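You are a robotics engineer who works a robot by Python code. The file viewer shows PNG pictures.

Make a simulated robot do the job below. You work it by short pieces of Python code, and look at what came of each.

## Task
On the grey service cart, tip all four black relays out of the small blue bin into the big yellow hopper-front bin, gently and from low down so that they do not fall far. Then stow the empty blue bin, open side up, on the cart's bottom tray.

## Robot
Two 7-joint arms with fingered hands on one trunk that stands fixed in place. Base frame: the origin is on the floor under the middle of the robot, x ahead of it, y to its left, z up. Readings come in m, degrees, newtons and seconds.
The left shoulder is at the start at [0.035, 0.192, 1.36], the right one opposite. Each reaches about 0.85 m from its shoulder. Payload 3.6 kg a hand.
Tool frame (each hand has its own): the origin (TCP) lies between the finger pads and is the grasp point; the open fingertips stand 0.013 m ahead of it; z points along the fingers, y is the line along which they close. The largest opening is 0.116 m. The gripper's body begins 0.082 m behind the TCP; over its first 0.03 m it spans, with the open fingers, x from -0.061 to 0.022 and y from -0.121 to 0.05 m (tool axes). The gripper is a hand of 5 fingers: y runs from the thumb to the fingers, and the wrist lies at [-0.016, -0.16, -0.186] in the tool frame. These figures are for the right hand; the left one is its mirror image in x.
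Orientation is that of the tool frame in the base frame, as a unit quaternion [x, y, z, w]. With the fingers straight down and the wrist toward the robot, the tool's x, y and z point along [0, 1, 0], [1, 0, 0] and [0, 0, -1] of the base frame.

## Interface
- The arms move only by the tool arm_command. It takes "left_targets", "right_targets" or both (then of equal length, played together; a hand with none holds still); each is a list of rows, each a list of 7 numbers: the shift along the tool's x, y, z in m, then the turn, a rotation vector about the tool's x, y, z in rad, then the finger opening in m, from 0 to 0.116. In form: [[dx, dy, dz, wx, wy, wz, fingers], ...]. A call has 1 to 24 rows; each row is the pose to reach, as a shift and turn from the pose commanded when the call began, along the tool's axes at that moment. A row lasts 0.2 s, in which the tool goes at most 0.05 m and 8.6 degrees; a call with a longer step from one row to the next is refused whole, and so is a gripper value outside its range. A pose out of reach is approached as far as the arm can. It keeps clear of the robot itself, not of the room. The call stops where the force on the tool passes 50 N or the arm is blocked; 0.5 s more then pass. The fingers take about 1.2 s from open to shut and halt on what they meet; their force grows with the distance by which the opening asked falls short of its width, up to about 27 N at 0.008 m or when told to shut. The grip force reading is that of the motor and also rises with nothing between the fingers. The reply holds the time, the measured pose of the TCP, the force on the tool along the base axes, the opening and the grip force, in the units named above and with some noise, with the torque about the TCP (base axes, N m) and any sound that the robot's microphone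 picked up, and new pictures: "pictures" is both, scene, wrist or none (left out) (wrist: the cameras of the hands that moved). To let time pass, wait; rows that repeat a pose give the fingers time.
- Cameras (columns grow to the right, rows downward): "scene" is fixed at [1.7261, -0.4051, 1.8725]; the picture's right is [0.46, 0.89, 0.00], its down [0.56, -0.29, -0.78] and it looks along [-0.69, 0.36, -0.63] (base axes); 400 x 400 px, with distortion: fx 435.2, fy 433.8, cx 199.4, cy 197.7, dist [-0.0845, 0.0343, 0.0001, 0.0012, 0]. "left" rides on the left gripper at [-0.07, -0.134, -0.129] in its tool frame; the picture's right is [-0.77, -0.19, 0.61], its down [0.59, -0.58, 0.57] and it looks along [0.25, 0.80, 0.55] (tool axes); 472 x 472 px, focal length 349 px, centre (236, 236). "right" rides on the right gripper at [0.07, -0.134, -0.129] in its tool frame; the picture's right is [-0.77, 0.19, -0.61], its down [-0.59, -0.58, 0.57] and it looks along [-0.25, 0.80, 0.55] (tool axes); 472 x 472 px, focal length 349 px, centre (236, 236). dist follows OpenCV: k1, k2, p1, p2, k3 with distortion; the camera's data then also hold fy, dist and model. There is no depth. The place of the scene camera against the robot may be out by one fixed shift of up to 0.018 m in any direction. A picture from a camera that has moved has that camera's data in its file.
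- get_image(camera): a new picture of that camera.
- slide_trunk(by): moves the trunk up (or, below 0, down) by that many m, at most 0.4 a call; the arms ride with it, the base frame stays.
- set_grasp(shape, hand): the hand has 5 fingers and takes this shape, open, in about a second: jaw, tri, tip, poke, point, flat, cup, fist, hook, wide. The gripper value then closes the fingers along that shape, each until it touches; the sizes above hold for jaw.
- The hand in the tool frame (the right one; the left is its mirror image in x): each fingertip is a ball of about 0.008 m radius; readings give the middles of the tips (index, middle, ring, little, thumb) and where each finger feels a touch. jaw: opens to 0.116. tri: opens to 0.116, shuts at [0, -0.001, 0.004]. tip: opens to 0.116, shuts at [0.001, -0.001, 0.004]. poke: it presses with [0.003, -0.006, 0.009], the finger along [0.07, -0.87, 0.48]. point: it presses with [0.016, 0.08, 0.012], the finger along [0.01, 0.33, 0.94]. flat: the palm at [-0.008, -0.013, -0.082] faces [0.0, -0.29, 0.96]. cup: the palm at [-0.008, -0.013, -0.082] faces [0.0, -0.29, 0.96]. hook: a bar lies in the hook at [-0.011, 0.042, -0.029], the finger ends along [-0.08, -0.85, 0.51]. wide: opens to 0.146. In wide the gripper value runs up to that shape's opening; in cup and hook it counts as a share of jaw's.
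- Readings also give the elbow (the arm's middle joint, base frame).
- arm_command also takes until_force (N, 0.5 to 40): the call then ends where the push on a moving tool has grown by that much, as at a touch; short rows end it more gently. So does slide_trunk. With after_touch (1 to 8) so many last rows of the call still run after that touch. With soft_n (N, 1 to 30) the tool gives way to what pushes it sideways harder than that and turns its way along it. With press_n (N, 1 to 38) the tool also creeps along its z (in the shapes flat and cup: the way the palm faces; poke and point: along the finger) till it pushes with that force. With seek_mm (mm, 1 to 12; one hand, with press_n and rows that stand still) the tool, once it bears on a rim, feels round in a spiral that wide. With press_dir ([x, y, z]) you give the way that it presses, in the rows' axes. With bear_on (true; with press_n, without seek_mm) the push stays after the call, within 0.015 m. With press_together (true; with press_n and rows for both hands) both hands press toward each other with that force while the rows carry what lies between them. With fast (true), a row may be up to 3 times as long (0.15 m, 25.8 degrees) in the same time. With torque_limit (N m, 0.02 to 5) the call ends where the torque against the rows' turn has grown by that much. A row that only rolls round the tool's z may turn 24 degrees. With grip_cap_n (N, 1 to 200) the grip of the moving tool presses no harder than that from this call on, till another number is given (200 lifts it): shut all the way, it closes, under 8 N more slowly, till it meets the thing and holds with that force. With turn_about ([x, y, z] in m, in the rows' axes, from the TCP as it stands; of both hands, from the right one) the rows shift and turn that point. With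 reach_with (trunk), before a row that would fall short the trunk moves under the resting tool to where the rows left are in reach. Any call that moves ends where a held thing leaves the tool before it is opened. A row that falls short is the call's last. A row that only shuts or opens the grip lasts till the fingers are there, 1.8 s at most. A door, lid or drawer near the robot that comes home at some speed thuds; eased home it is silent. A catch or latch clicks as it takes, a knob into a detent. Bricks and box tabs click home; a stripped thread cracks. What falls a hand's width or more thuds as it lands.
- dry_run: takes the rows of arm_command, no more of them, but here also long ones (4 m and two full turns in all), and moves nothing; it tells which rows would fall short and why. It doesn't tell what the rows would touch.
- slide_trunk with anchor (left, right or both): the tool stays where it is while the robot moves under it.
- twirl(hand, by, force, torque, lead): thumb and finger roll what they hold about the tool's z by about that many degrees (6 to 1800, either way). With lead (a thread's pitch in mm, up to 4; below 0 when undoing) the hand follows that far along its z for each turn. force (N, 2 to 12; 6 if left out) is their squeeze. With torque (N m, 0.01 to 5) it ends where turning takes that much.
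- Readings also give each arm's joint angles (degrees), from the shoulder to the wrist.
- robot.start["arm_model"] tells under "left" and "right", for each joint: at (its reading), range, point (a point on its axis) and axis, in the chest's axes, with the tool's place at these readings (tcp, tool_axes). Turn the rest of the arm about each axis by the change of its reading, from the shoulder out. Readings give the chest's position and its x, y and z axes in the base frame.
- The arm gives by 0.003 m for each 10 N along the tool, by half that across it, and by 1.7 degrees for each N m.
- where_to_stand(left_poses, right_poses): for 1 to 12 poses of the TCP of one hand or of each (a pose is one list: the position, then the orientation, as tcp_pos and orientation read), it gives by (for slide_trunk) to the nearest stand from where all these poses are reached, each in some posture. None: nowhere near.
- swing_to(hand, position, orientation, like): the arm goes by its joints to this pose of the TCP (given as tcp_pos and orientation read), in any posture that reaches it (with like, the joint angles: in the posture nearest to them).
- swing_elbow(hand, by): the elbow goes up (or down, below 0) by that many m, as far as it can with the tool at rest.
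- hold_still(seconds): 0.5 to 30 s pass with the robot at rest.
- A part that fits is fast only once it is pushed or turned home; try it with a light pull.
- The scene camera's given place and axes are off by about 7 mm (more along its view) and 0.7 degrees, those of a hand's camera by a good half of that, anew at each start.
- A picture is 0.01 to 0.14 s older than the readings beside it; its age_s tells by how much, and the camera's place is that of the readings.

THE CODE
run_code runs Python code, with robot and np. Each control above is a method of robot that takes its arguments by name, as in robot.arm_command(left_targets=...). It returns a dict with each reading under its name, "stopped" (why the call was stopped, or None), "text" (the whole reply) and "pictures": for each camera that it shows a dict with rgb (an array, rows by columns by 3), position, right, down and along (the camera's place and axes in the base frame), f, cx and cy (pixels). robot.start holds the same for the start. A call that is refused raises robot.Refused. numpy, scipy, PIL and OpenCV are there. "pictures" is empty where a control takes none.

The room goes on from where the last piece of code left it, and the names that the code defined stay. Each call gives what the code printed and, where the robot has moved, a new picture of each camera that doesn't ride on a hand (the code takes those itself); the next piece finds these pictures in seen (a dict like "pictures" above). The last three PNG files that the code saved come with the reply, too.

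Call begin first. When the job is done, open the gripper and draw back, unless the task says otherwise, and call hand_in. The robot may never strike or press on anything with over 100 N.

Request:
begin()

```text
The code runs in /workdir/runs/start0.
time_s: 0.0
left_tcp_pos: [0.4804, 0.3569, 1.3089]
left_orientation: [0.707, 0.707, 0.0, 0.0]
left_contact_force: [0.8, 0.3, -0.1]
left_ft_torque: [0.0, -0.03, 0.03]
left_width: 0.1159
left_gripper_force: 0.1
left_shape: jaw
left_fingertips: [[-0.009, 0.0657, 0.0051], [0.0101, 0.0661, 0.005], [0.0281, 0.0665, -0.0002], [0.0434, 0.0658, -0.02], [0.0003, -0.0669, 0.0034]]
left_joint angles: [30.0, 65.5, 17.6, 116.8, 62.9, -98.2, 24.2]
left_elbow: [0.1566, 0.4645, 1.2736]
right_tcp_pos: [0.5933, -0.1807, 1.3142]
right_orientation: [0.707, 0.708, 0.0, 0.0]
right_contact_force: [-0.3, -0.6, 0.1]
right_ft_torque: [-0.02, -0.02, 0.0]
right_width: 0.1156
right_gripper_force: 0.0
right_shape: jaw
right_fingertips: [[0.0089, 0.0654, 0.0055], [-0.0091, 0.066, 0.0051], [-0.028, 0.0659, 0.0], [-0.0441, 0.066, -0.0205], [-0.0003, -0.067, 0.0044]]
right_joint angles: [78.3, 67.8, -50.1, 105.8, -118.5, 79.0, -125.1]
right_elbow: [0.2601, -0.4143, 1.4137]
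trunk travel left (down, up): [-0.55, 0.212]
chest position: [0.0055, 0.0003, 1.3581]
chest axes: [[0.9999, 0.0, -0.0163], [0.0, 1.0, -0.0001], [0.0163, 0.0001, 0.9999]]
at 0 s; pictures: scene
```

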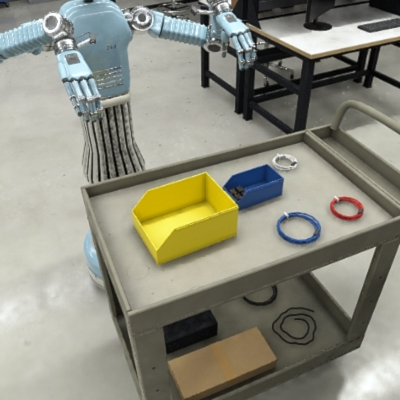

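```python
import numpy as np, cv2, json
from PIL import Image
print(robot.start.keys())
print(robot.start['arm_model'])
def save(p,name,scale=2,crop=None):
    im=Image.fromarray(p['rgb'])
    if crop: im=im.crop(crop)
    im=im.resize((int(im.width*scale),int(im.height*scale)),Image.LANCZOS); im.save(name)
P={}
for c in ['scene','left','right']:
    r=robot.get_image(camera=c)
    P[c]=r['pictures'][c]
    print({k:v for k,v in P[c].items() if k!='rgb'})
save(P['scene'],'s.png',3); save(P['left'],'l.png'); save(P['right'],'r.png')
```

```text
dict_keys(['stopped', 'text', 'time_s', 'left_tcp_pos', 'left_orientation', 'left_contact_force', 'left_ft_torque', 'left_width', 'left_gripper_force', 'left_shape', 'left_fingertips', 'left_joint angles', 'left_elbow', 'right_tcp_pos', 'right_orientation', 'right_contact_force', 'right_ft_torque', 'right_width', 'right_gripper_force', 'right_shape', 'right_fingertips', 'right_joint angles', 'right_elbow', 'trunk travel left (down, up)', 'chest position', 'chest axes', 'pictures', 'arm_model'])
{'left': {'at': [29.99, 65.53, 17.56, 116.82, 62.88, -98.17, 24.16], 'range': [[-66.0, 170.0], [-23.0, 147.0], [-147.0, 147.0], [2.0, 144.0], [-164.0, 164.0], [-115.0, 115.0], [-172.0, 172.0]], 'point': [[0.0196, 0.1244, 0.0001], [0.0297, 0.1917, 0.0027], [0.0608, 0.2744, -0.0281], [0.1542, 0.4672, -0.0795], [0.217, 0.4528, -0.0075], [0.3122, 0.3735, 0.1441], [0.3537, 0.3735, 0.108]], 'axis': [[0.0001, -0.9553, -0.2956], [0.8659, -0.1478, 0.4778], [-0.3324, -0.8839, 0.329], [0.6175, -0.4677, -0.6324], [-0.4862, 0.4051, -0.7743], [-0.2688, -0.9124, -0.3085], [-0.7539, 0.0, 0.6569]], 'slides': [False, False, False, False, False, False, False], 'tcp': [0.4753, 0.3573, -0.0396], 'tool_axes': [[0.0, 1.0, 0.0], [0.9999, 0.0, 0.0163], [0.0163, 0.0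, -0.9999]]}, 'right': {'at': [78.29, 67.82, -50.11, 105.8, -118.47, 78.98, -125.09], 'range': [[-66.0, 170.0], [-23.0, 147.0], [-147.0, 147.0], [2.0, 144.0], [-164.0, 164.0], [-115.0, 115.0], [-172.0, 172.0]], 'point': [[0.0196, -0.1247, 0.0001], [0.0393, -0.188, 0.0154], [0.0974, -0.2607, 0.0253], [0.2538, -0.4124, 0.0583], [0.3243, -0.3553, 0.0916], [0.4251, -0.198, 0.1503], [0.4666, -0.198, 0.1141]], 'axis': [[-0.0001, -0.9554, 0.2954], [-0.2026, -0.2893, -0.9356], [0.621, -0.7766, 0.1056], [-0.3302, -0.137, 0.9339], [0.5149, 0.8031, 0.2998], [-0.538, 0.5751, -0.6163], [0.7535, 0.0004, -0.6574]], 'slides': [False, False, False, False, False, False, False], 'tcp': [0.5882, -0.1817, -0.0335], 'tool_axes': [[-0.0002, 1.0, 0.0004], [0.9999, 0.0002, 0.0156], [0.0156, 0.0004, -0.9999]]}}
{'position': array([ 1.7261, -0.4051,  1.8725]), 'right': array([0.4577, 0.8891, 0.    ]), 'down': array([ 0.5572, -0.2868, -0.7793]), 'along': array([-0.6929,  0.3567, -0.6266]), 'f': 435.2, 'cx': 199.4, 'cy': 197.7, 'fy': 433.8, 'dist': array([-0.0845,  0.0343,  0.0001,  0.0012,  0.    ]), 'model': 'radial', 'age_s': 0.041}
{'position': array([0.3465, 0.2867, 1.4397]), 'right': array([-0.1873, -0.7694, -0.6107]), 'down': array([-0.5775,  0.5892, -0.5651]), 'along': array([ 0.7947,  0.2468, -0.5546]), 'f': 349.1, 'cx': 236.0, 'cy': 236.0, 'age_s': 0.042}
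{'position': array([ 0.459 , -0.1124,  1.4439]), 'right': array([ 0.1863, -0.7689,  0.6117]), 'down': array([-0.5778, -0.5893, -0.5647]), 'along': array([ 0.7946, -0.2483, -0.554 ]), 'f': 349.1, 'cx': 236.0, 'cy': 236.0, 'age_s': 0.033}
at 0 s; pictures: s.png, l.png, r.png
```

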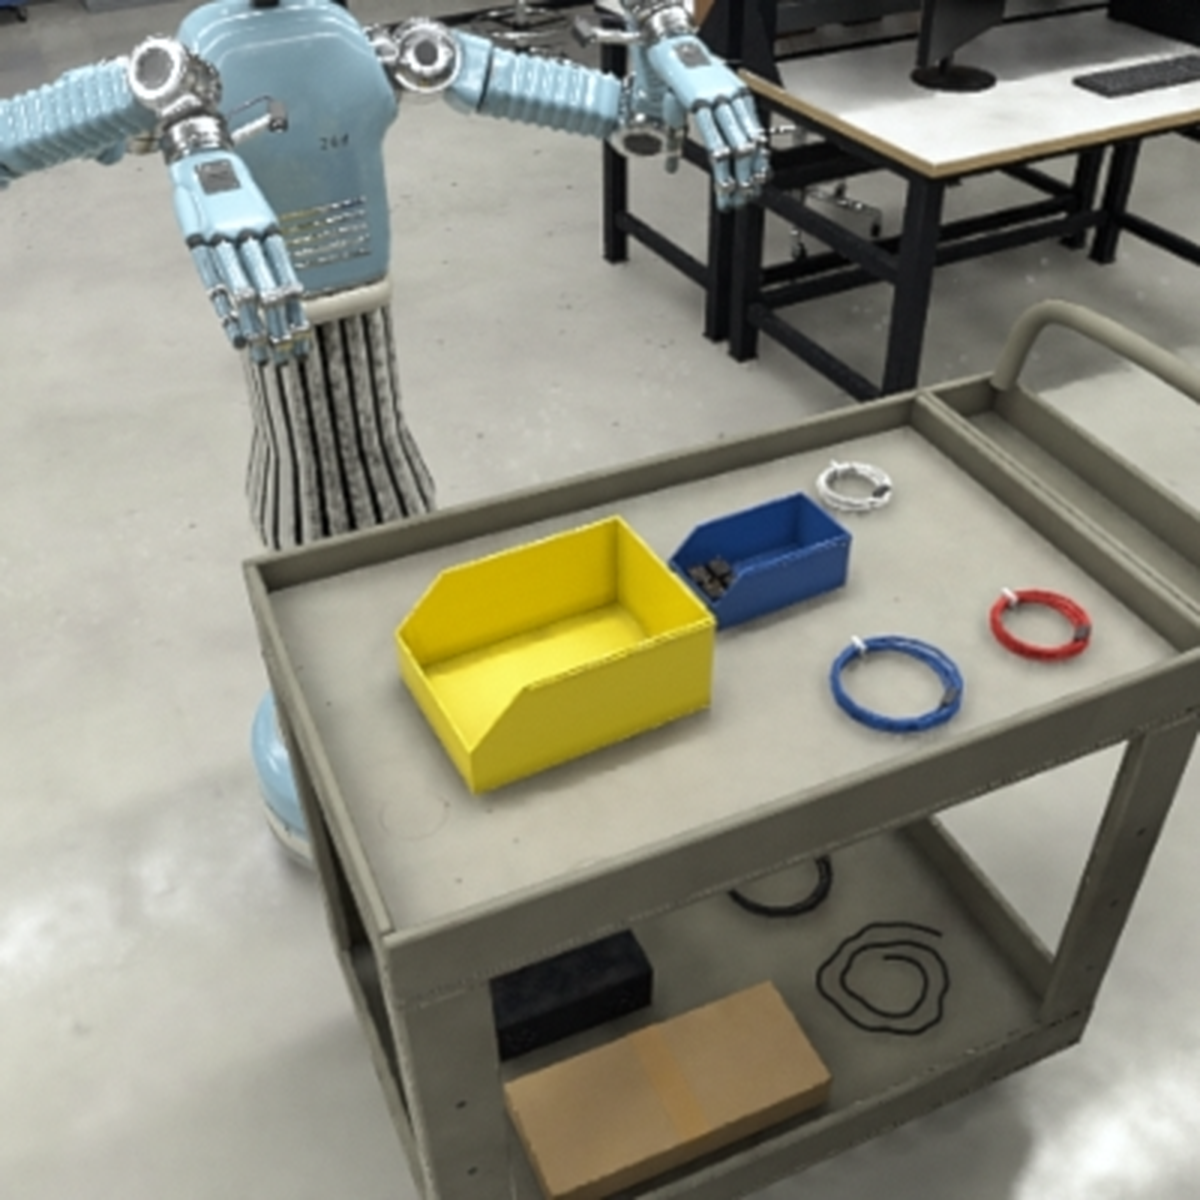

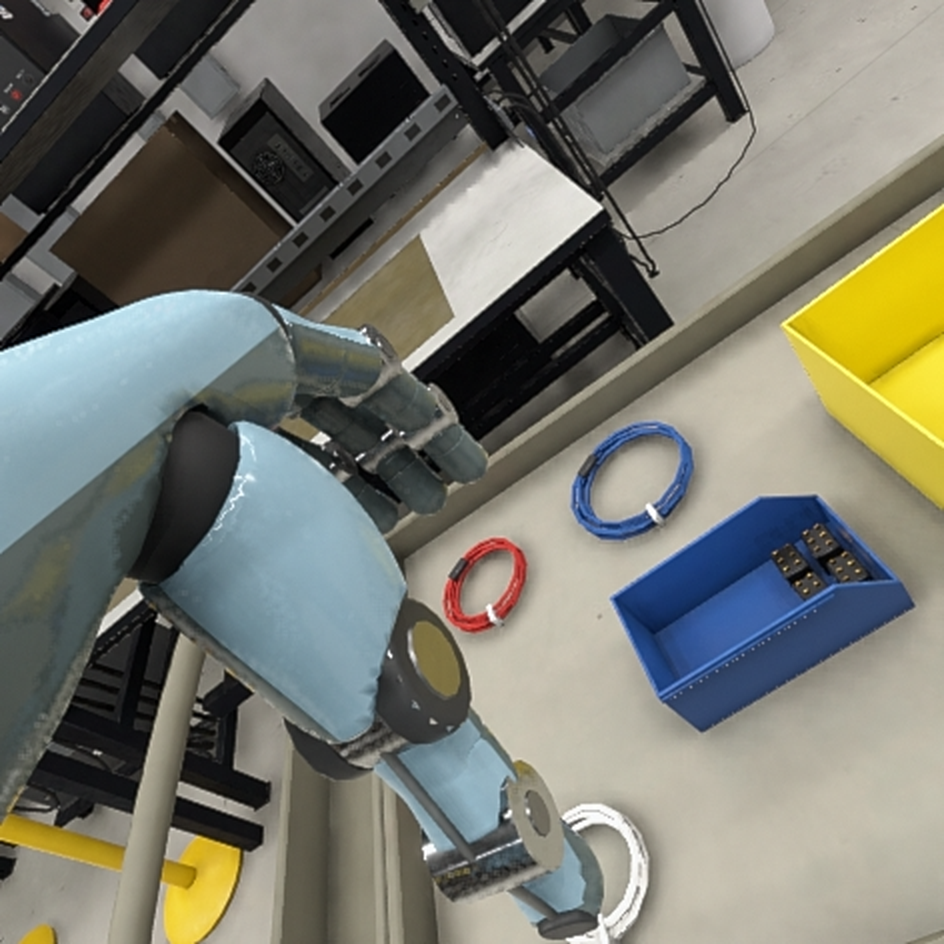

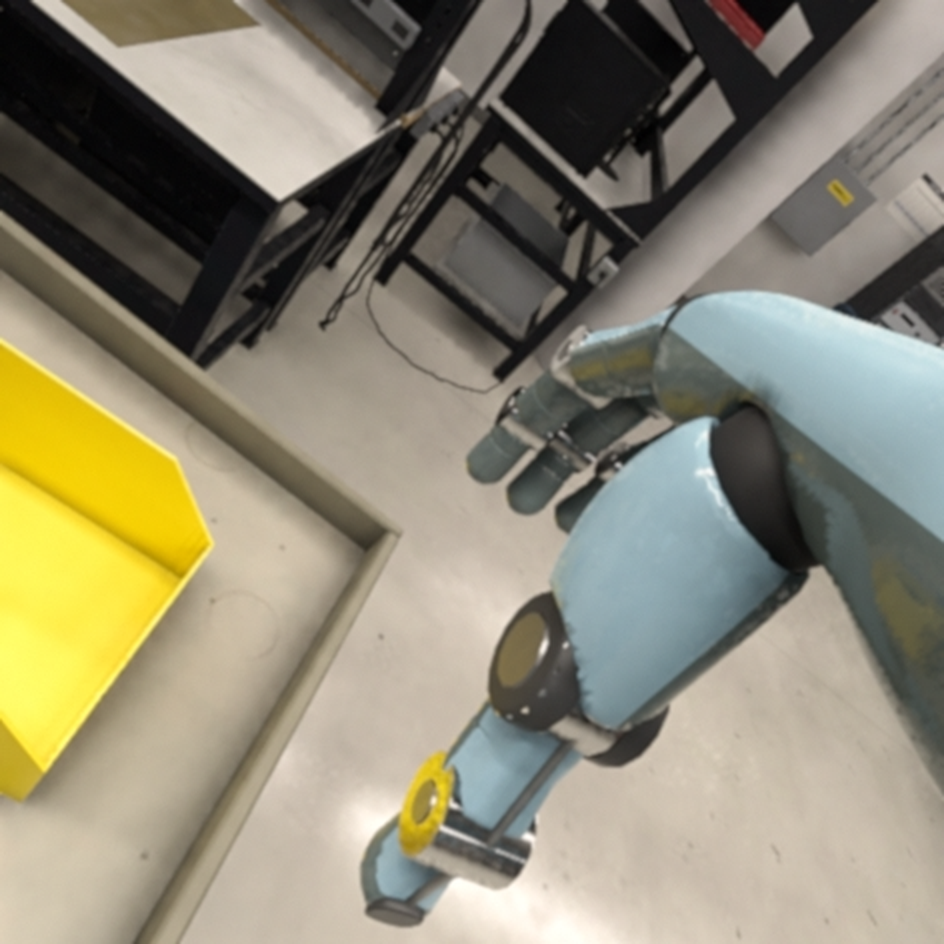

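```python
from scipy.spatial.transform import Rotation as Rot
from PIL import ImageDraw
np.set_printoptions(precision=4,suppress=True,linewidth=150)
def ray(p,u,v):
    fx=p['f']; fy=p.get('fy',fx)
    if 'dist' in p:
        K=np.array([[fx,0,p['cx']],[0,fy,p['cy']],[0,0,1]])
        x,y=cv2.undistortPoints(np.array([[[u,v]]],float),K,np.array(p['dist']))[0,0]
    else: x,y=(u-p['cx'])/fx,(v-p['cy'])/fy
    d=x*p['right']+y*p['down']+p['along']
    return np.array(p['position']),d/np.linalg.norm(d)
def proj(p,X):
    X=np.atleast_2d(X)-p['position']
    c=np.stack([X@p['right'],X@p['down'],X@p['along']],1)
    fx=p['f']; fy=p.get('fy',fx)
    x=c[:,0]/c[:,2]; y=c[:,1]/c[:,2]
    if 'dist' in p:
        k1,k2,p1,p2,k3=p['dist']; r2=x*x+y*y; f=1+k1*r2+k2*r2*r2+k3*r2**3
        x,y=x*f+2*p1*x*y+p2*(r2+2*x*x), y*f+p1*(r2+2*y*y)+2*p2*x*y
    return np.stack([x*fx+p['cx'],y*fy+p['cy']],1)
def onz(p,u,v,z):
    o,d=ray(p,u,v); return o+d*(z-o[2])/d[2]
def tri(*obs):
    A=np.zeros((3,3));b=np.zeros(3);rs=[]
    for p,u,v in obs:
        o,d=ray(p,u,v);M=np.eye(3)-np.outer(d,d);A+=M;b+=M@o;rs.append((o,M))
    X=np.linalg.solve(A,b)
    return X,[round(float(np.linalg.norm(M@(X-o))),4) for o,M in rs]
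def zoom(p,name,box,scale,step=10,pts=None,lines=None):
    im=Image.fromarray(p['rgb']).crop(box)
    im=im.resize((im.width*scale,im.height*scale),Image.BICUBIC); d=ImageDraw.Draw(im)
    f=lambda u,v:((u-box[0]+.5)*scale,(v-box[1]+.5)*scale)
    for u in range((box[0]//step+1)*step,box[2],step):
        x,_=f(u,0); d.line([x,0,x,8],fill='red'); d.text((x+1,8),str(u),fill='red')
    for v in range((box[1]//step+1)*step,box[3],step):
        _,y=f(0,v); d.line([0,y,8,y],fill='red'); d.text((9,y-5),str(v),fill='red')
    if pts is not None:
        for u,v in proj(p,pts):
            x,y=f(u,v); d.ellipse([x-3,y-3,x+3,y+3],outline='magenta')
    if lines is not None:
        for a,b in lines:
            q=proj(p,np.linspace(a,b,8)); d.line([f(*w) for w in q],fill='magenta')
    im.save(name)
zoom(P['scene'],'s.png',(120,140,310,280),6)
zoom(P['left'],'l.png',(290,90,472,380),4)
```

```text
at 0 s; pictures: s.png, l.png
```

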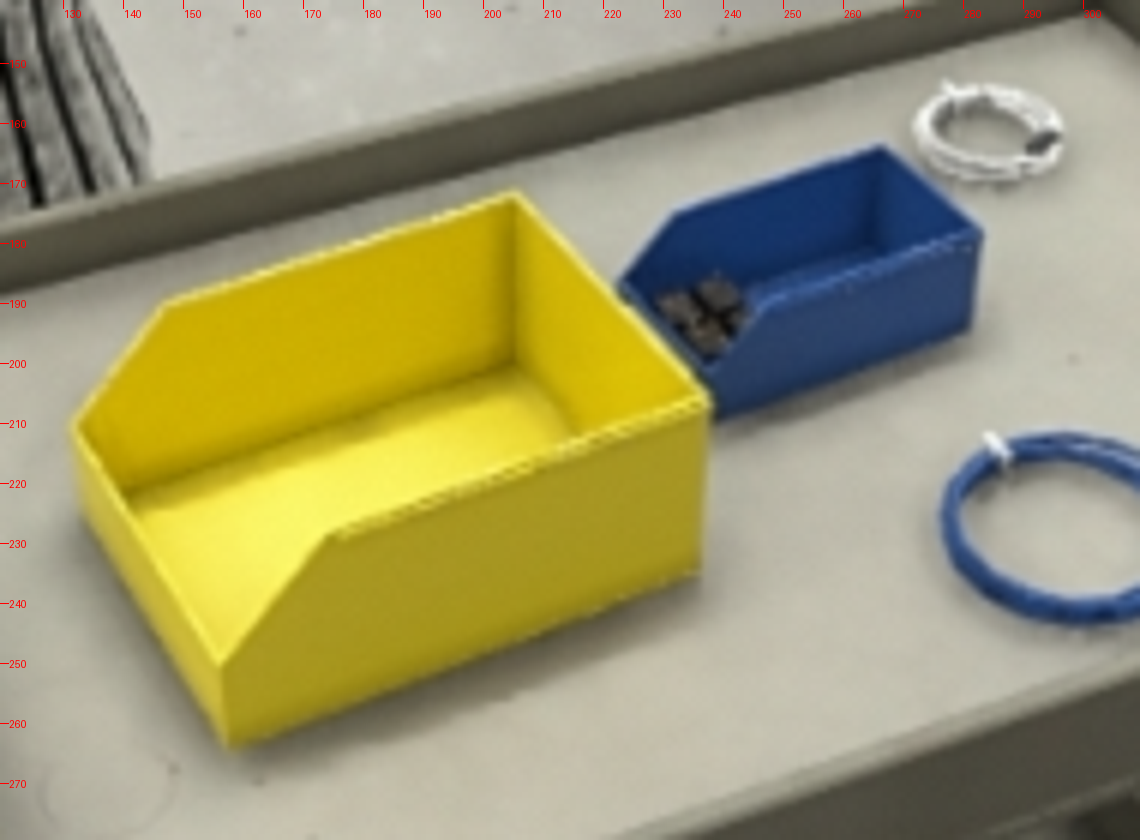

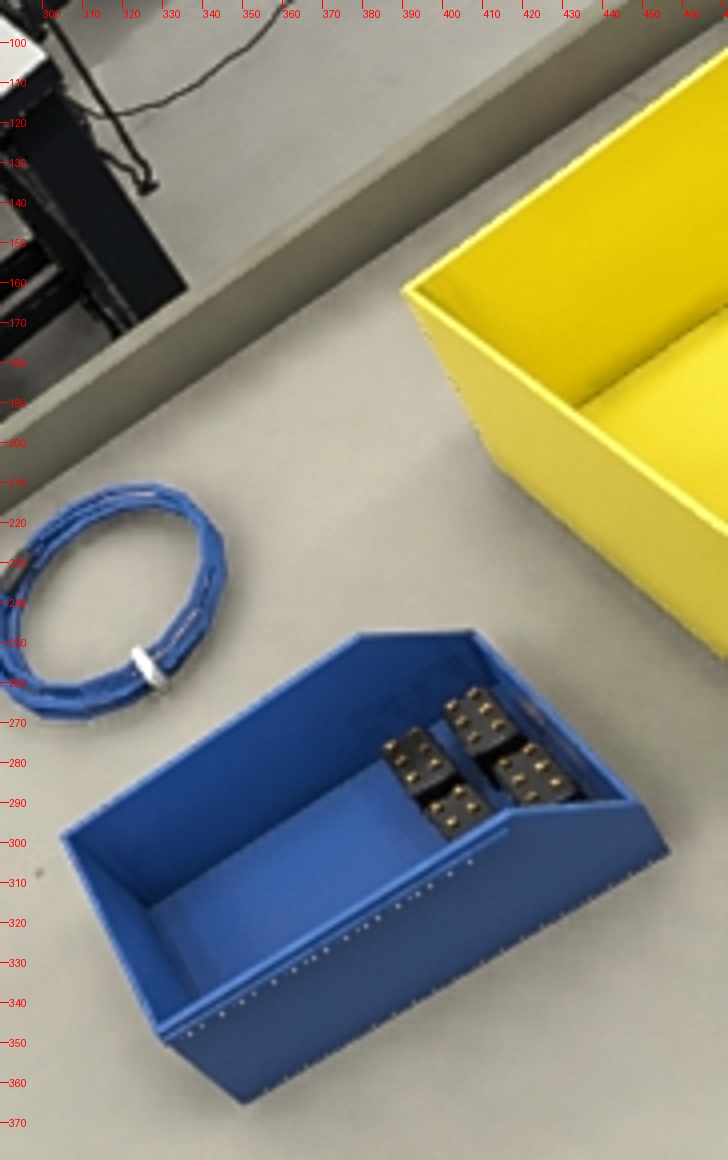

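```python
S,L,R=P['scene'],P['left'],P['right']
def zs(x,y): return (120+x/6-.5,140+y/6-.5)
def zl(x,y): return (290+x/4-.5,90+y/4-.5)
pairs={'B back far top':((983,231),(62,836)),'B back near top':((883,145),(160,1037)),
'B slope far':((760,303),(360,632)),'B slope near':((675,213),(507,812)),
'B lip far':((709,368),(474,629)),'B lip near':((620,283),(638,800)),
'Y back far top':((711,400),(403,289)),'Y back far bot':((699,571),(494,462))}
for k,(a,b) in pairs.items(): print(k,*tri((S,*zs(*a)),(L,*zl(*b))))
print('Y lip far',*tri((S,*zs(222,664)),(R,213/2,543/2)))
print('Y slope far',*tri((S,*zs(331,536)),(R,178/2,459/2)))
print('Y lip near',*tri((S,*zs(73,426)),(R,44/2,771/2)))
print('cart far right top',*tri((S,385/3,937/3),(R,402/2,532/2)))
```

```text
B back far top [0.7564 0.419  0.9606] [0.0092, 0.0092]
B back near top [0.6505 0.4195 0.9578] [0.0096, 0.0096]
B slope far [0.7554 0.2649 0.9631] [0.0081, 0.0081]
B slope near [0.6532 0.2677 0.96  ] [0.0096, 0.0096]
B lip far [0.7545 0.2298 0.9277] [0.0116, 0.0116]
B lip near [0.6542 0.229  0.9222] [0.0112, 0.0112]
Y back far top [0.8622 0.162  1.0102] [0.0103, 0.0103]
Y back far bot [0.8613 0.1629 0.888 ] [0.0103, 0.0103]
Y lip far [ 0.8608 -0.115   0.943 ] [0.0115, 0.0115]
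Y slope far [ 0.8629 -0.0537  1.0036] [0.0114, 0.0114]
Y lip near [ 0.6487 -0.1145  0.938 ] [0.0108, 0.0108]
cart far right top [ 1.0227 -0.2688  0.9317] [0.0152, 0.0152]
at 0 s; pictures: none, as the robot has not moved
```

```python
from scipy.optimize import least_squares
AM=robot.start['arm_model']
last=dict(robot.start)
def upd(r):
    global last
    last={**last,**r}; return r
def pose(h):
    return np.array(last[h+'_tcp_pos']),Rot.from_quat(last[h+'_orientation'])
def chest(): return np.array(last['chest position']),np.array(last['chest axes']).T
def fk(h,q,ch=None,full=False):
    m=AM[h]; Rm=np.eye(3); t=np.zeros(3); pts=[]
    for i in range(7):
        a=np.array(m['axis'][i]); a/=np.linalg.norm(a); p=np.array(m['point'][i])
        pts.append(Rm@p+t)
        Ri=Rot.from_rotvec(a*np.radians(q[i]-m['at'][i])).as_matrix()
        t=t+Rm@(p-Ri@p); Rm=Rm@Ri
    pos=Rm@np.array(m['tcp'])+t; Ro=Rm@np.array(m['tool_axes']).T
    cp,cR=ch if ch is not None else chest()
    if full: return cp+cR@pos,cR@Ro,np.array([cp+cR@x for x in pts])
    return cp+cR@pos,cR@Ro
print(fk('left',last['left_joint angles'],full=True))
R0=Rot.from_matrix(np.array([[0,1,0],[1,0,0],[0,0,-1.]]).T)
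def rx(a): return Rot.from_euler('x',a,degrees=True)
def ry(a): return Rot.from_euler('y',a,degrees=True)
def rz(a): return Rot.from_euler('z',a,degrees=True)
def pl(p,r): return [float(x) for x in list(p)+list(r.as_quat())]
for phi in (0,30,45,60):
    print('grasp',phi,robot.where_to_stand(left_poses=[pl([0.705,0.38,0.935],rx(-phi)*R0)])['text'])
for yaw in (0,-30,-60):
  for a in (60,75,90):
    print('pour',yaw,a,robot.where_to_stand(left_poses=[pl([0.74,-0.03,1.03],rz(yaw)*rx(a)*R0)])['text'])
for z in (0.25,0.3,0.35):
  for x in (0.55,0.62,0.7):
    print('stow',x,z,robot.where_to_stand(left_poses=[pl([x,0.3,z],rx(-45)*R0)])['text'])
for n,(u,v) in {'near right':(247,560),'far right':(385,937),'near left':(925,392),'near left2':(1000,372),'far mid':(1200,655)}.items():
    print(n,onz(S,u/3,v/3,0.932))
```

```text
(array([0.4801, 0.3576, 1.3108]), array([[-0.0005,  1.0001, -0.0001],
       [ 1.    ,  0.0005, -0.0015],
       [-0.0015, -0.0001, -1.0001]]), array([[0.0251, 0.1247, 1.3579],
       [0.0352, 0.192 , 1.3603],
       [0.0659, 0.2747, 1.329 ],
       [0.1585, 0.4674, 1.2759],
       [0.2224, 0.4531, 1.347 ],
       [0.32  , 0.374 , 1.4971],
       [0.3609, 0.3739, 1.4604]]))
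grasp 0 by: -0.4
grasp 30 by: -0.4
grasp 45 by: -0.4
grasp 60 by: -0.5
pour 0 60 by: None
pour 0 75 by: None
pour 0 90 by: None
pour -30 60 by: -0.3
pour -30 75 by: -0.4
pour -30 90 by: -0.4
pour -60 60 by: -0.3
pour -60 75 by: -0.2
pour -60 90 by: -0.2
stow 0.55 0.25 by: None
stow 0.62 0.25 by: None
stow 0.7 0.25 by: None
stow 0.55 0.3 by: -0.5
stow 0.62 0.3 by: -0.5
stow 0.7 0.3 by: None
stow 0.55 0.35 by: -0.5
stow 0.62 0.35 by: -0.5
stow 0.7 0.35 by: None
near right [ 0.4375 -0.2141  0.932 ]
far right [ 1.0273 -0.2543  0.932 ]
near left [0.4898 0.7585 0.932 ]
near left2 [0.4929 0.8961 0.932 ]
far mid [1.0865 0.6696 0.932 ]
at 0 s; pictures: scene
```

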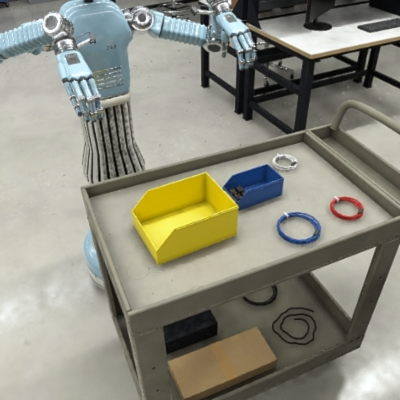

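```python
def st(r=None,h=('left',)):
    r=r or last
    print('t',r['time_s'],'stopped',r['stopped'],'chest',last['chest position'],'pitch',round(float(np.degrees(np.arctan2(last['chest axes'][2][0],last['chest axes'][2][2]))),1),'trav',last['trunk travel left (down, up)'])
    for k in h:
        print(' ',k,last[k+'_tcp_pos'],last[k+'_orientation'],'F',last[k+'_contact_force'],'T',last[k+'_ft_torque'],'w',last[k+'_width'],'g',last[k+'_gripper_force'],'\n    q',last[k+'_joint angles'],'elb',last[k+'_elbow'])
def img(c): 
    return robot.get_image(camera=c)['pictures'][c]
V=[L]; VR=[R]
CH=[(0,chest())]
for i in range(2):
    r=upd(robot.slide_trunk(by=-0.08)); st(h=('left','right')); CH.append((-0.08*(i+1),chest()))
print(r['text'])
V.append(img('left')); VR.append(img('right'))
save(V[-1],'l.png'); save(VR[-1],'r.png')
```

```text
t 1.5 stopped None chest [0.0125, 0.0008, 1.2787] pitch 2.4 trav [-0.47, 0.292]
  left [0.479, 0.3581, 1.2298] [0.707, 0.707, 0.0, 0.0] F [0.0, 0.4, 0.3] T [0.02, -0.02, 0.03] w 0.1159 g 0.1 
    q [25.7, 73.8, 17.1, 117.9, 68.5, -90.6, 28.1] elb [0.1329, 0.4885, 1.2255]
  right [0.5926, -0.1806, 1.2352] [0.707, 0.708, 0.0, 0.0] F [0.1, 0.5, -1.2] T [-0.05, 0.01, -0.01] w 0.1156 g 0.2 
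    q [80.1, 69.7, -50.8, 107.8, -117.8, 78.8, -123.7] elb [0.2643, -0.4142, 1.3388]
t 3.0 stopped None chest [0.0257, 0.0001, 1.197] pitch 4.9 trav [-0.39, 0.372]
  left [0.4792, 0.358, 1.1507] [0.707, 0.707, 0.0, 0.0] F [-0.6, -0.5, -0.3] T [0.02, 0.01, 0.01] w 0.1159 g 0.1 
    q [21.2, 79.3, 21.4, 119.9, 72.5, -86.4, 30.5] elb [0.1269, 0.493, 1.1595]
  right [0.5922, -0.1822, 1.1556] [0.707, 0.708, 0.001, 0.001] F [-0.4, -0.6, 1.1] T [-0.03, 0.0, -0.02] w 0.1156 g 0.1 
    q [81.5, 71.9, -49.0, 111.0, -117.2, 80.3, -122.5] elb [0.2708, -0.4243, 1.2562]
time_s: 3.0
left_tcp_pos: [0.4792, 0.358, 1.1507]
left_orientation: [0.707, 0.707, 0.0, 0.0]
left_contact_force: [-0.6, -0.5, -0.3]
left_ft_torque: [0.02, 0.01, 0.01]
left_width: 0.1159
left_gripper_force: 0.1
left_shape: jaw
left_fingertips: [[-0.009, 0.0657, 0.0051], [0.0101, 0.0661, 0.005], [0.0281, 0.0665, -0.0002], [0.0434, 0.0658, -0.02], [0.0003, -0.0669, 0.0034]]
left_joint angles: [21.2, 79.3, 21.4, 119.9, 72.5, -86.4, 30.5]
left_elbow: [0.1269, 0.493, 1.1595]
right_tcp_pos: [0.5922, -0.1822, 1.1556]
right_orientation: [0.707, 0.708, 0.001, 0.001]
right_contact_force: [-0.4, -0.6, 1.1]
right_ft_torque: [-0.03, 0.0, -0.02]
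right_width: 0.1156
right_gripper_force: 0.1
right_shape: jaw
right_fingertips: [[0.0089, 0.0654, 0.0055], [-0.0091, 0.066, 0.0051], [-0.028, 0.0659, 0.0], [-0.0441, 0.066, -0.0205], [-0.0003, -0.067, 0.0044]]
right_joint angles: [81.5, 71.9, -49.0, 111.0, -117.2, 80.3, -122.5]
right_elbow: [0.2708, -0.4243, 1.2562]
trunk travel left (down, up): [-0.39, 0.372]
chest position: [0.0257, 0.0001, 1.197]
chest axes: [[0.9963, 0.0, -0.0857], [0.0, 1.0, 0.0], [0.0857, 0.0, 0.9963]]
at 3 s; pictures: scene, l.png, r.png
```

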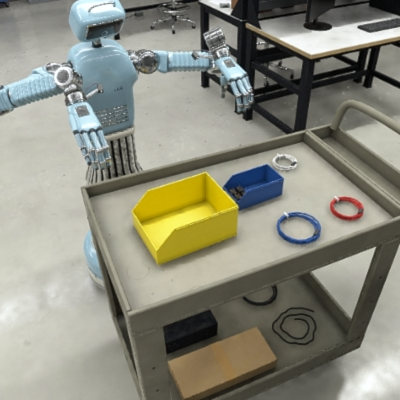

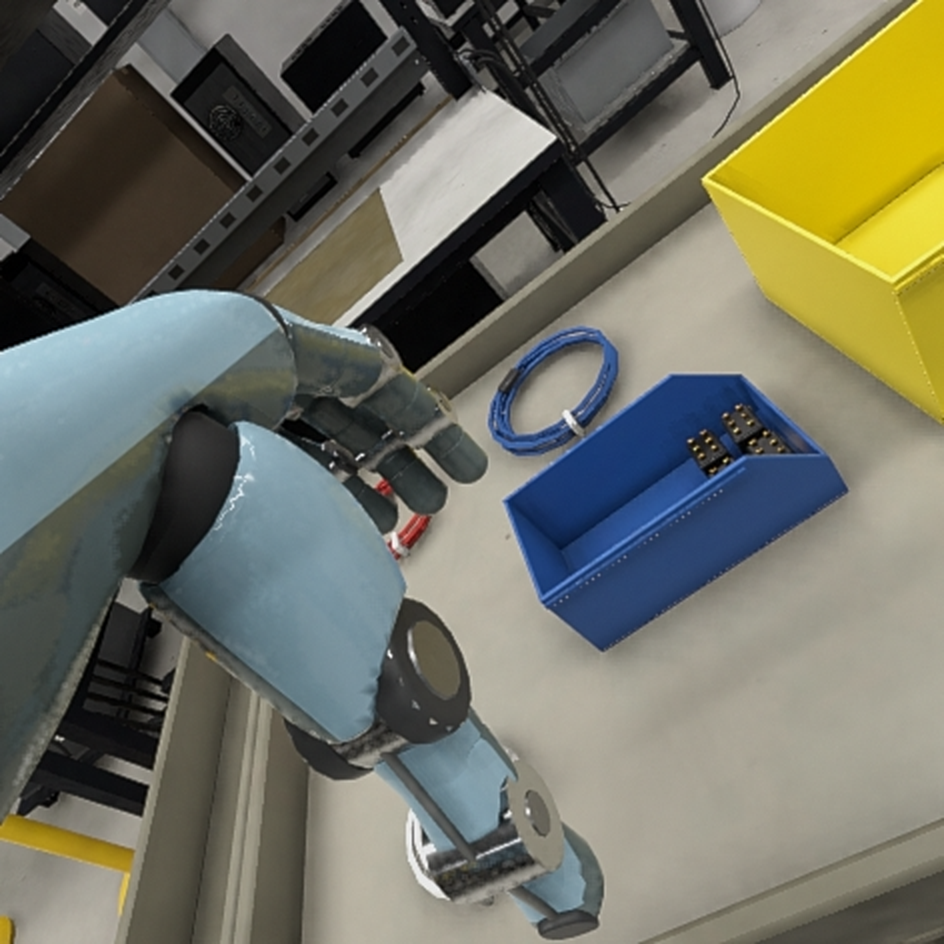

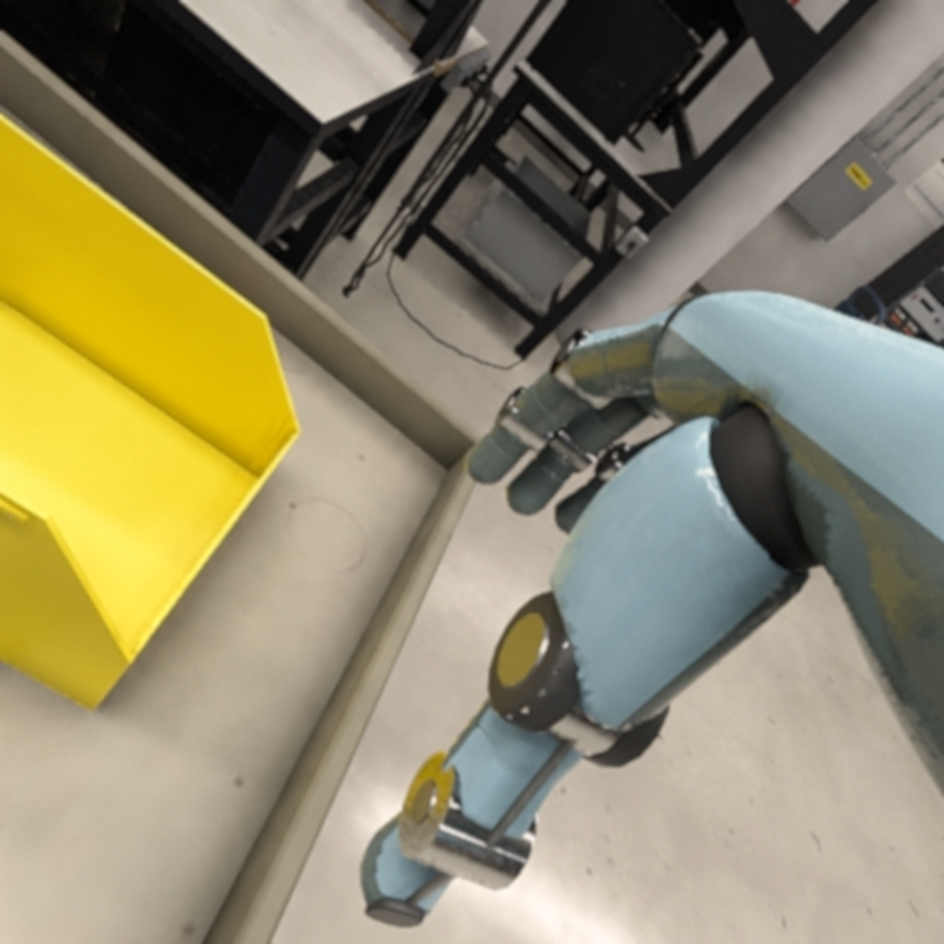

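```python
W={'left':0.116,'right':0.116}
def rows_to(h,targets,step=0.03,ang=6.0,w=None,start=None):
    p0,r0=start or pose(h); rows=[]; pp,rp=p0,r0
    w=W[h] if w is None else w
    for p1,r1 in targets:
        p1=np.array(p1,float); dv=(rp.inv()*r1).as_rotvec()
        n=max(1,int(np.ceil(max(np.linalg.norm(p1-pp)/step,np.degrees(np.linalg.norm(dv))/ang))))
        for i in range(1,n+1):
            s=i/n; p=pp+(p1-pp)*s; r=rp*Rot.from_rotvec(dv*s)
            rows.append([float(x) for x in list(r0.inv().apply(p-p0))+list((r0.inv()*r).as_rotvec())]+[w])
        pp,rp=p1,r1
    return rows
def dry(h,targets,**k):
    rows=rows_to(h,targets,step=10,ang=400,**k)
    return robot.dry_run(**{h+'_targets':rows})['text']
def go(h,p,r=None,step=0.03,ang=6.0,w=None,quiet=False,**kw):
    if r is None: r=pose(h)[1]
    if w is not None: W[h]=w
    while True:
        rows=rows_to(h,[(p,r)],step,ang)
        res=upd(robot.arm_command(**{h+'_targets':rows[:24]},**kw))
        if res['stopped'] or len(rows)<=24: break
        if len(rows_to(h,[(p,r)],step,ang))>len(rows)-12: break
    pp,rr=pose(h); e=np.linalg.norm(pp-p); ea=np.degrees((rr.inv()*r).magnitude())
    if not quiet or res['stopped']: st(res,(h,)); print('   err',round(e,4),round(ea,1))
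    if 'sound' in res['text'].lower(): print([l for l in res['text'].split('\n') if 'sound' in l.lower()])
    return res
for i in range(2):
    r=upd(robot.slide_trunk(by=-0.08,anchor='both')); st(h=('left','right')); CH.append((-0.16-0.08*(i+1),chest()))
print(dry('left',[([0.62,0.42,1.13],ry(20)*R0)]))
print(dry('left',[([0.6,0.3,1.13],R0)]))
```

```text
t 4.7 stopped None chest [0.0457, 0.0008, 1.119] pitch 8.6 trav [-0.31, 0.452]
  left [0.4797, 0.3589, 1.1507] [0.707, 0.707, 0.0, 0.0] F [0.6, 0.1, 0.5] T [-0.01, 0.02, 0.02] w 0.1159 g 0.1 
    q [31.9, 88.6, 24.5, 114.2, 82.8, -92.0, 30.6] elb [0.1455, 0.4933, 1.1366]
  right [0.5927, -0.182, 1.1553] [0.707, 0.708, 0.0, 0.0] F [0.2, 0.5, -0.9] T [0.0, 0.03, 0.03] w 0.1156 g 0.0 
    q [92.7, 72.6, -43.5, 107.4, -110.0, 89.4, -126.8] elb [0.2934, -0.4116, 1.2025]
t 6.6 stopped None chest [0.072, 0.0004, 1.0383] pitch 13.6 trav [-0.23, 0.532]
  left [0.4804, 0.3575, 1.1507] [0.707, 0.707, 0.0, 0.0] F [-0.2, 0.3, 0.6] T [0.02, -0.01, 0.02] w 0.1159 g 0.1 
    q [43.5, 102.7, 23.6, 104.7, 94.9, -93.4, 28.7] elb [0.159, 0.4847, 1.1285]
  right [0.5926, -0.1802, 1.1558] [0.707, 0.708, 0.0, 0.0] F [-0.9, -0.8, 0.4] T [0.03, 0.01, 0.0] w 0.1156 g 0.2 
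    q [108.7, 72.2, -40.9, 100.3, -104.9, 99.5, -131.2] elb [0.3245, -0.3979, 1.1584]
every row is in reach
left fingertips at the last pose, as now bent (base frame): [[0.68, 0.411, 1.102], [0.68, 0.43, 1.102], [0.681, 0.448, 1.107], [0.688, 0.464, 1.126], [0.555, 0.42, 1.149]]
every row is in reach
left fingertips at the last pose, as now bent (base frame): [[0.665, 0.291, 1.124], [0.665, 0.31, 1.124], [0.665, 0.328, 1.129], [0.665, 0.344, 1.149], [0.532, 0.3, 1.125]]
at 7 s; pictures: scene
```

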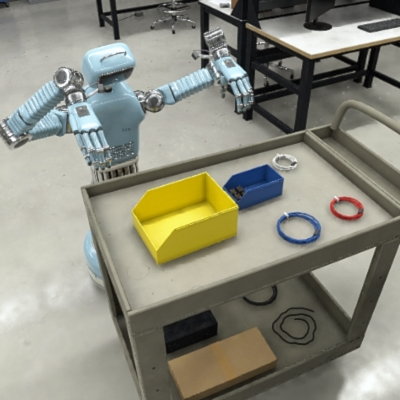

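```python
go('left',[0.62,0.42,1.13],ry(20)*R0); robot.hold_still(seconds=0.5); V.append(img('left')); save(V[-1],'a.png')
go('left',[0.60,0.25,1.15],ry(10)*R0); robot.hold_still(seconds=0.5); V.append(img('left')); save(V[-1],'b.png')
```

```text
t 8.8 stopped None chest [0.084, 0.0008, 1.0363] pitch 14.6 trav [-0.23, 0.532]
  left [0.6276, 0.4214, 1.129] [0.697, 0.696, -0.124, -0.126] F [0.5, 0.1, 0.7] T [0.02, -0.05, 0.03] w 0.1159 g 0.1 
    q [111.6, 72.4, -37.9, 46.3, 69.3, -107.8, -3.9] elb [0.3183, 0.3911, 1.1647]
   err 0.0078 0.4
t 11.7 stopped None chest [0.0711, 0.0003, 1.038] pitch 13.6 trav [-0.23, 0.532]
  left [0.5922, 0.2485, 1.1514] [0.702, 0.707, -0.061, -0.058] F [0.5, 0.3, 1.2] T [0.01, -0.01, -0.04] w 0.1159 g 0.1 
    q [106.4, 73.7, -37.2, 87.6, 78.9, -105.3, 35.5] elb [0.3158, 0.4019, 1.1546]
   err 0.0081 0.6
at 12 s; pictures: scene, a.png, b.png
```

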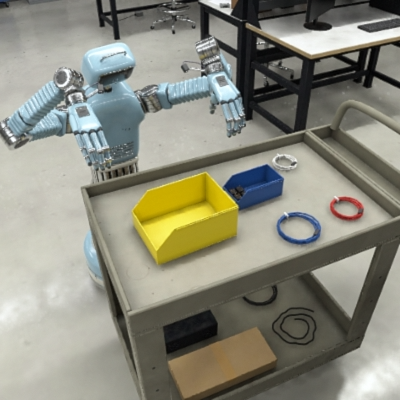

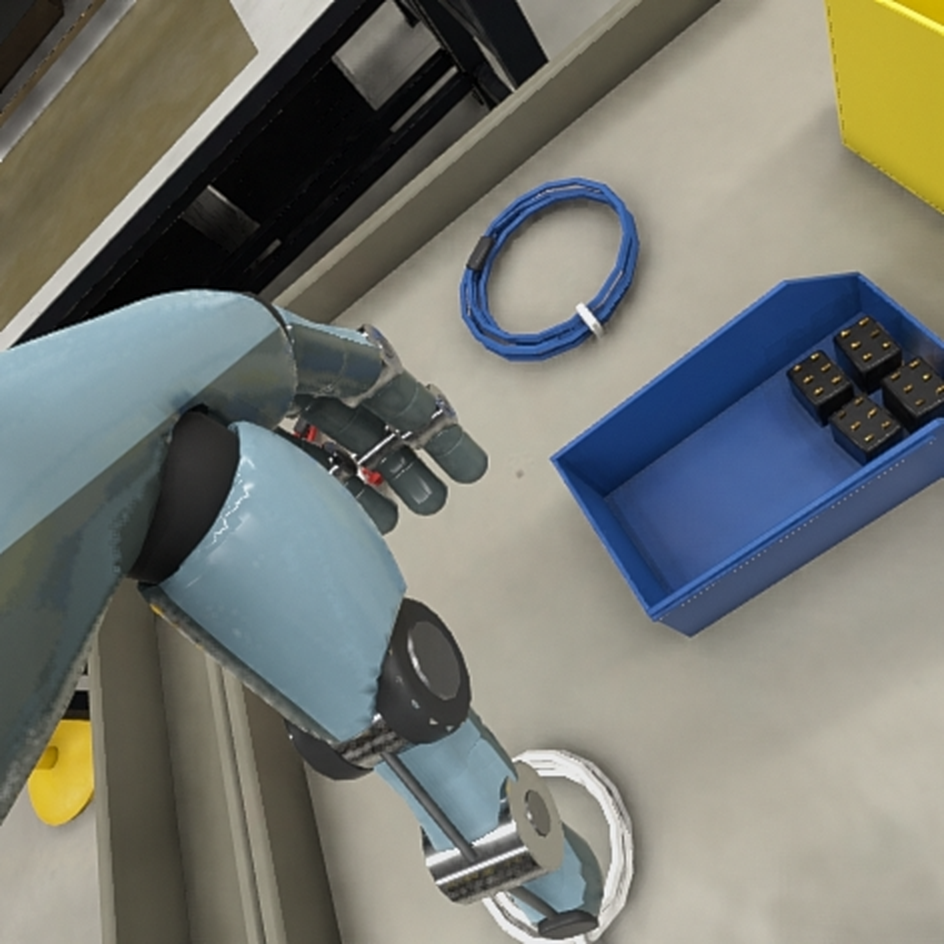

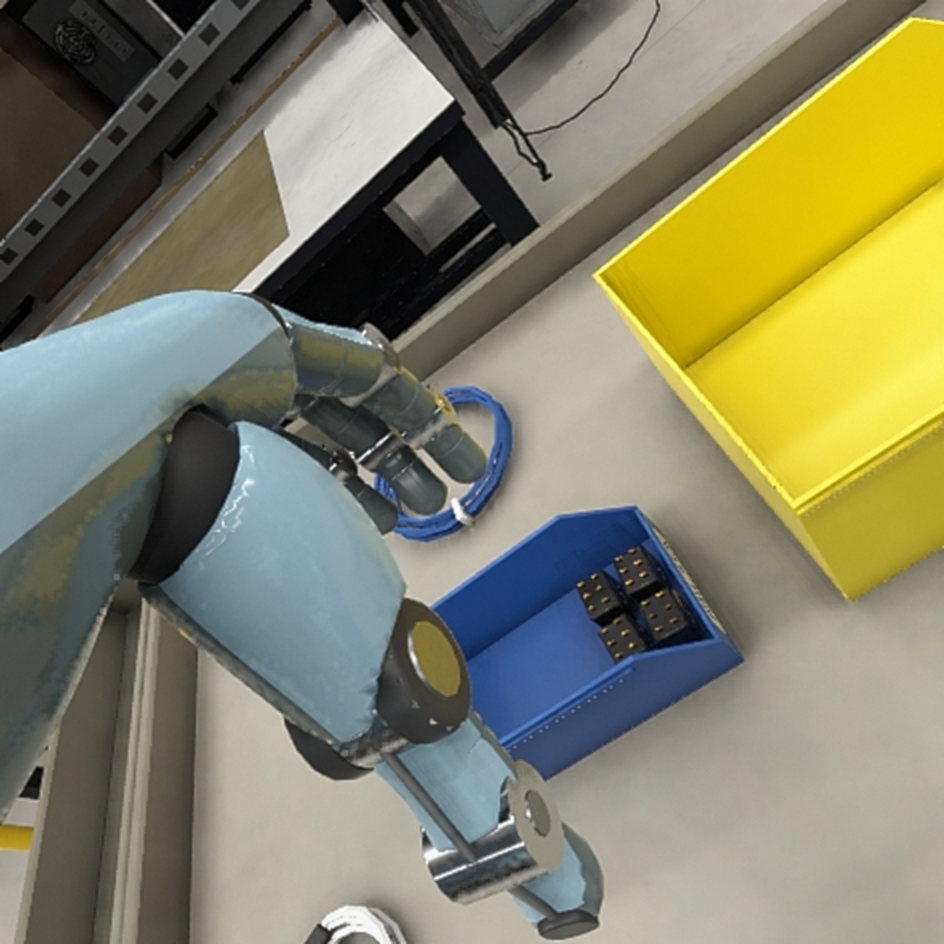

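```python
def binpts(b,z0):
    cx,cy,yaw,wd,ln,ht,lh,sl=b; d={}
    for s,n in ((1,'far'),(-1,'near')):
        x=s*wd/2
        for k,(y,z) in {'bt':(ln/2,ht),'bb':(ln/2,0),'fb':(-ln/2,0),'lip':(-ln/2,lh),'sl':(-ln/2+sl,ht)}.items():
            d[k+'_'+n]=np.array([cx,cy,z0])+rz(yaw).apply([x,y,z])
    return d
h2=lambda x,y:(x/2-.5,y/2-.5)
obs=[]
def add(p,cam,which,f,d):
    for k,v in d.items(): obs.append((p,cam,which,k,np.array(f(*v))))
add(V[0],'l','B',zl,dict(bt_far=(62,836),bt_near=(160,1037),bb_near=(246,1104),fb_near=(670,851),lip_near=(638,800),lip_far=(474,629),sl_far=(360,632),sl_near=(507,812)))
add(V[0],'l','Y',zl,dict(bt_far=(403,289),bb_far=(494,462)))
add(V[1],'l','B',h2,dict(bt_far=(503,500),bt_near=(542,602),bb_near=(604,651),fb_near=(848,490),lip_near=(829,455),lip_far=(742,375),sl_far=(672,375),sl_near=(745,457)))
add(V[1],'l','Y',h2,dict(bt_far=(702,180),bt_near=(893,285),bb_far=(768,299)))
add(V[2],'l','B',h2,dict(bt_far=(551,459),bt_near=(650,617),bb_near=(691,637),lip_far=(859,272),sl_far=(785,280)))
add(V[2],'l','Y',h2,dict(bb_far=(843,144)))
add(V[3],'l','B',h2,dict(lip_far=(637,506),sl_far=(559,515),lip_near=(727,640),sl_near=(632,659),fb_near=(744,660)))
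add(V[3],'l','Y',h2,dict(bt_far=(593,275),bt_near=(797,511),bb_near=(850,601),sl_far=(912,18)))
add(VR[0],'r','Y',h2,dict(lip_far=(213,543),sl_far=(178,459),lip_near=(44,771),fb_near=(22,801)))
add(VR[1],'r','Y',h2,dict(lip_far=(299,431),sl_far=(266,315),lip_near=(131,662),sl_near=(50,518),fb_near=(95,709)))
add(S,'s','B',zs,dict(bt_far=(983,231),bt_near=(883,145),sl_far=(760,303),sl_near=(675,213),lip_far=(709,368),lip_near=(620,283),bb_far=(971,328)))
add(S,'s','Y',zs,dict(bt_far=(711,400),bb_far=(699,571),bt_near=(516,189),lip_far=(222,664),sl_far=(331,536),lip_near=(73,426),sl_near=(165,301),fb_far=(229,751)))
def corr(p,c):
    A=np.stack([p['right'],p['down'],p['along']],1)
    B=A@Rot.from_rotvec(c[3:]).as_matrix()
    return {**p,'position':p['position']+A@c[:3],'right':B[:,0],'down':B[:,1],'along':B[:,2]}
def unpack(x): return x[:8],x[8:16],x[16],{'l':x[17:23],'r':x[23:29],'s':x[29:35]}
def res(x):
    B,Y,z0,C=unpack(x); D={'B':binpts(B,z0),'Y':binpts(Y,z0)}; o=[]
    for p,cam,wh,k,uv in obs: o+=list((proj(corr(p,C[cam]),D[wh][k])[0]-uv)/0.7)
    for c in 'lr': o+=list(C[c][:3]/0.003)+list(C[c][3:]/0.005)
    o+=list(C['s'][:3]/0.013)+list(C['s'][3:]/0.01)
    return np.array(o)
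x0=np.r_[[.705,.325,0,.105,.19,.075,.04,.037],[.755,.024,0,.21,.28,.122,.055,.06],.885,np.zeros(18)]
sol=least_squares(res,x0,loss='soft_l1'); B,Y,Z0,CC=unpack(sol.x)
print(B,Y,Z0,CC,np.std(sol.fun),sep='\n')
print(np.sqrt(np.diag(np.linalg.inv(sol.jac.T@sol.jac)))[:17])
Sc=corr(S,CC['s'])
def cimg(c): return corr(img(c),CC[c[0]])
print('cart far right',tri((Sc,385/3,937/3),(corr(R,CC['r']),402/2,532/2)))
for n,(u,v) in {'near right':(247,560),'far right':(385,937),'near left':(925,392),'near left2':(1000,372),'far mid':(1200,655)}.items():
    print(n,onz(Sc,u/3,v/3,Z0+0.045))
zoom(V[2],'a.png',(260,110,472,330),5)
zoom(S,'s.png',(100,220,400,400),4)
```

```text
[0.6995 0.3216 0.4042 0.104  0.1896 0.0773 0.0385 0.039 ]
[0.7509 0.0217 0.1426 0.2117 0.2798 0.1235 0.059  0.0615]
0.8844618316975091
{'l': array([-0.0035, -0.0034,  0.0075, -0.0097, -0.0001,  0.0057]), 'r': array([-0.0002,  0.0006,  0.002 ,  0.0043, -0.0085,  0.0079]), 's': array([-0.0059,  0.0003, -0.0063,  0.0006, -0.0058,  0.0076])}
0.8950912370373472
[0.0024 0.0032 0.1941 0.0007 0.0006 0.001  0.0012 0.0006 0.0024 0.0031 0.211  0.0012 0.0014 0.001  0.0012 0.0008 0.0023]
cart far right (array([ 1.0187, -0.2719,  0.9314]), [0.0037, 0.0037])
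near right [ 0.4195 -0.2269  0.9295]
far right [ 1.0182 -0.2681  0.9295]
near left [0.4836 0.747  0.9295]
near left2 [0.4882 0.8834 0.9295]
far mid [1.0836 0.6553 0.9295]
at 12 s; pictures: a.png, s.png
```

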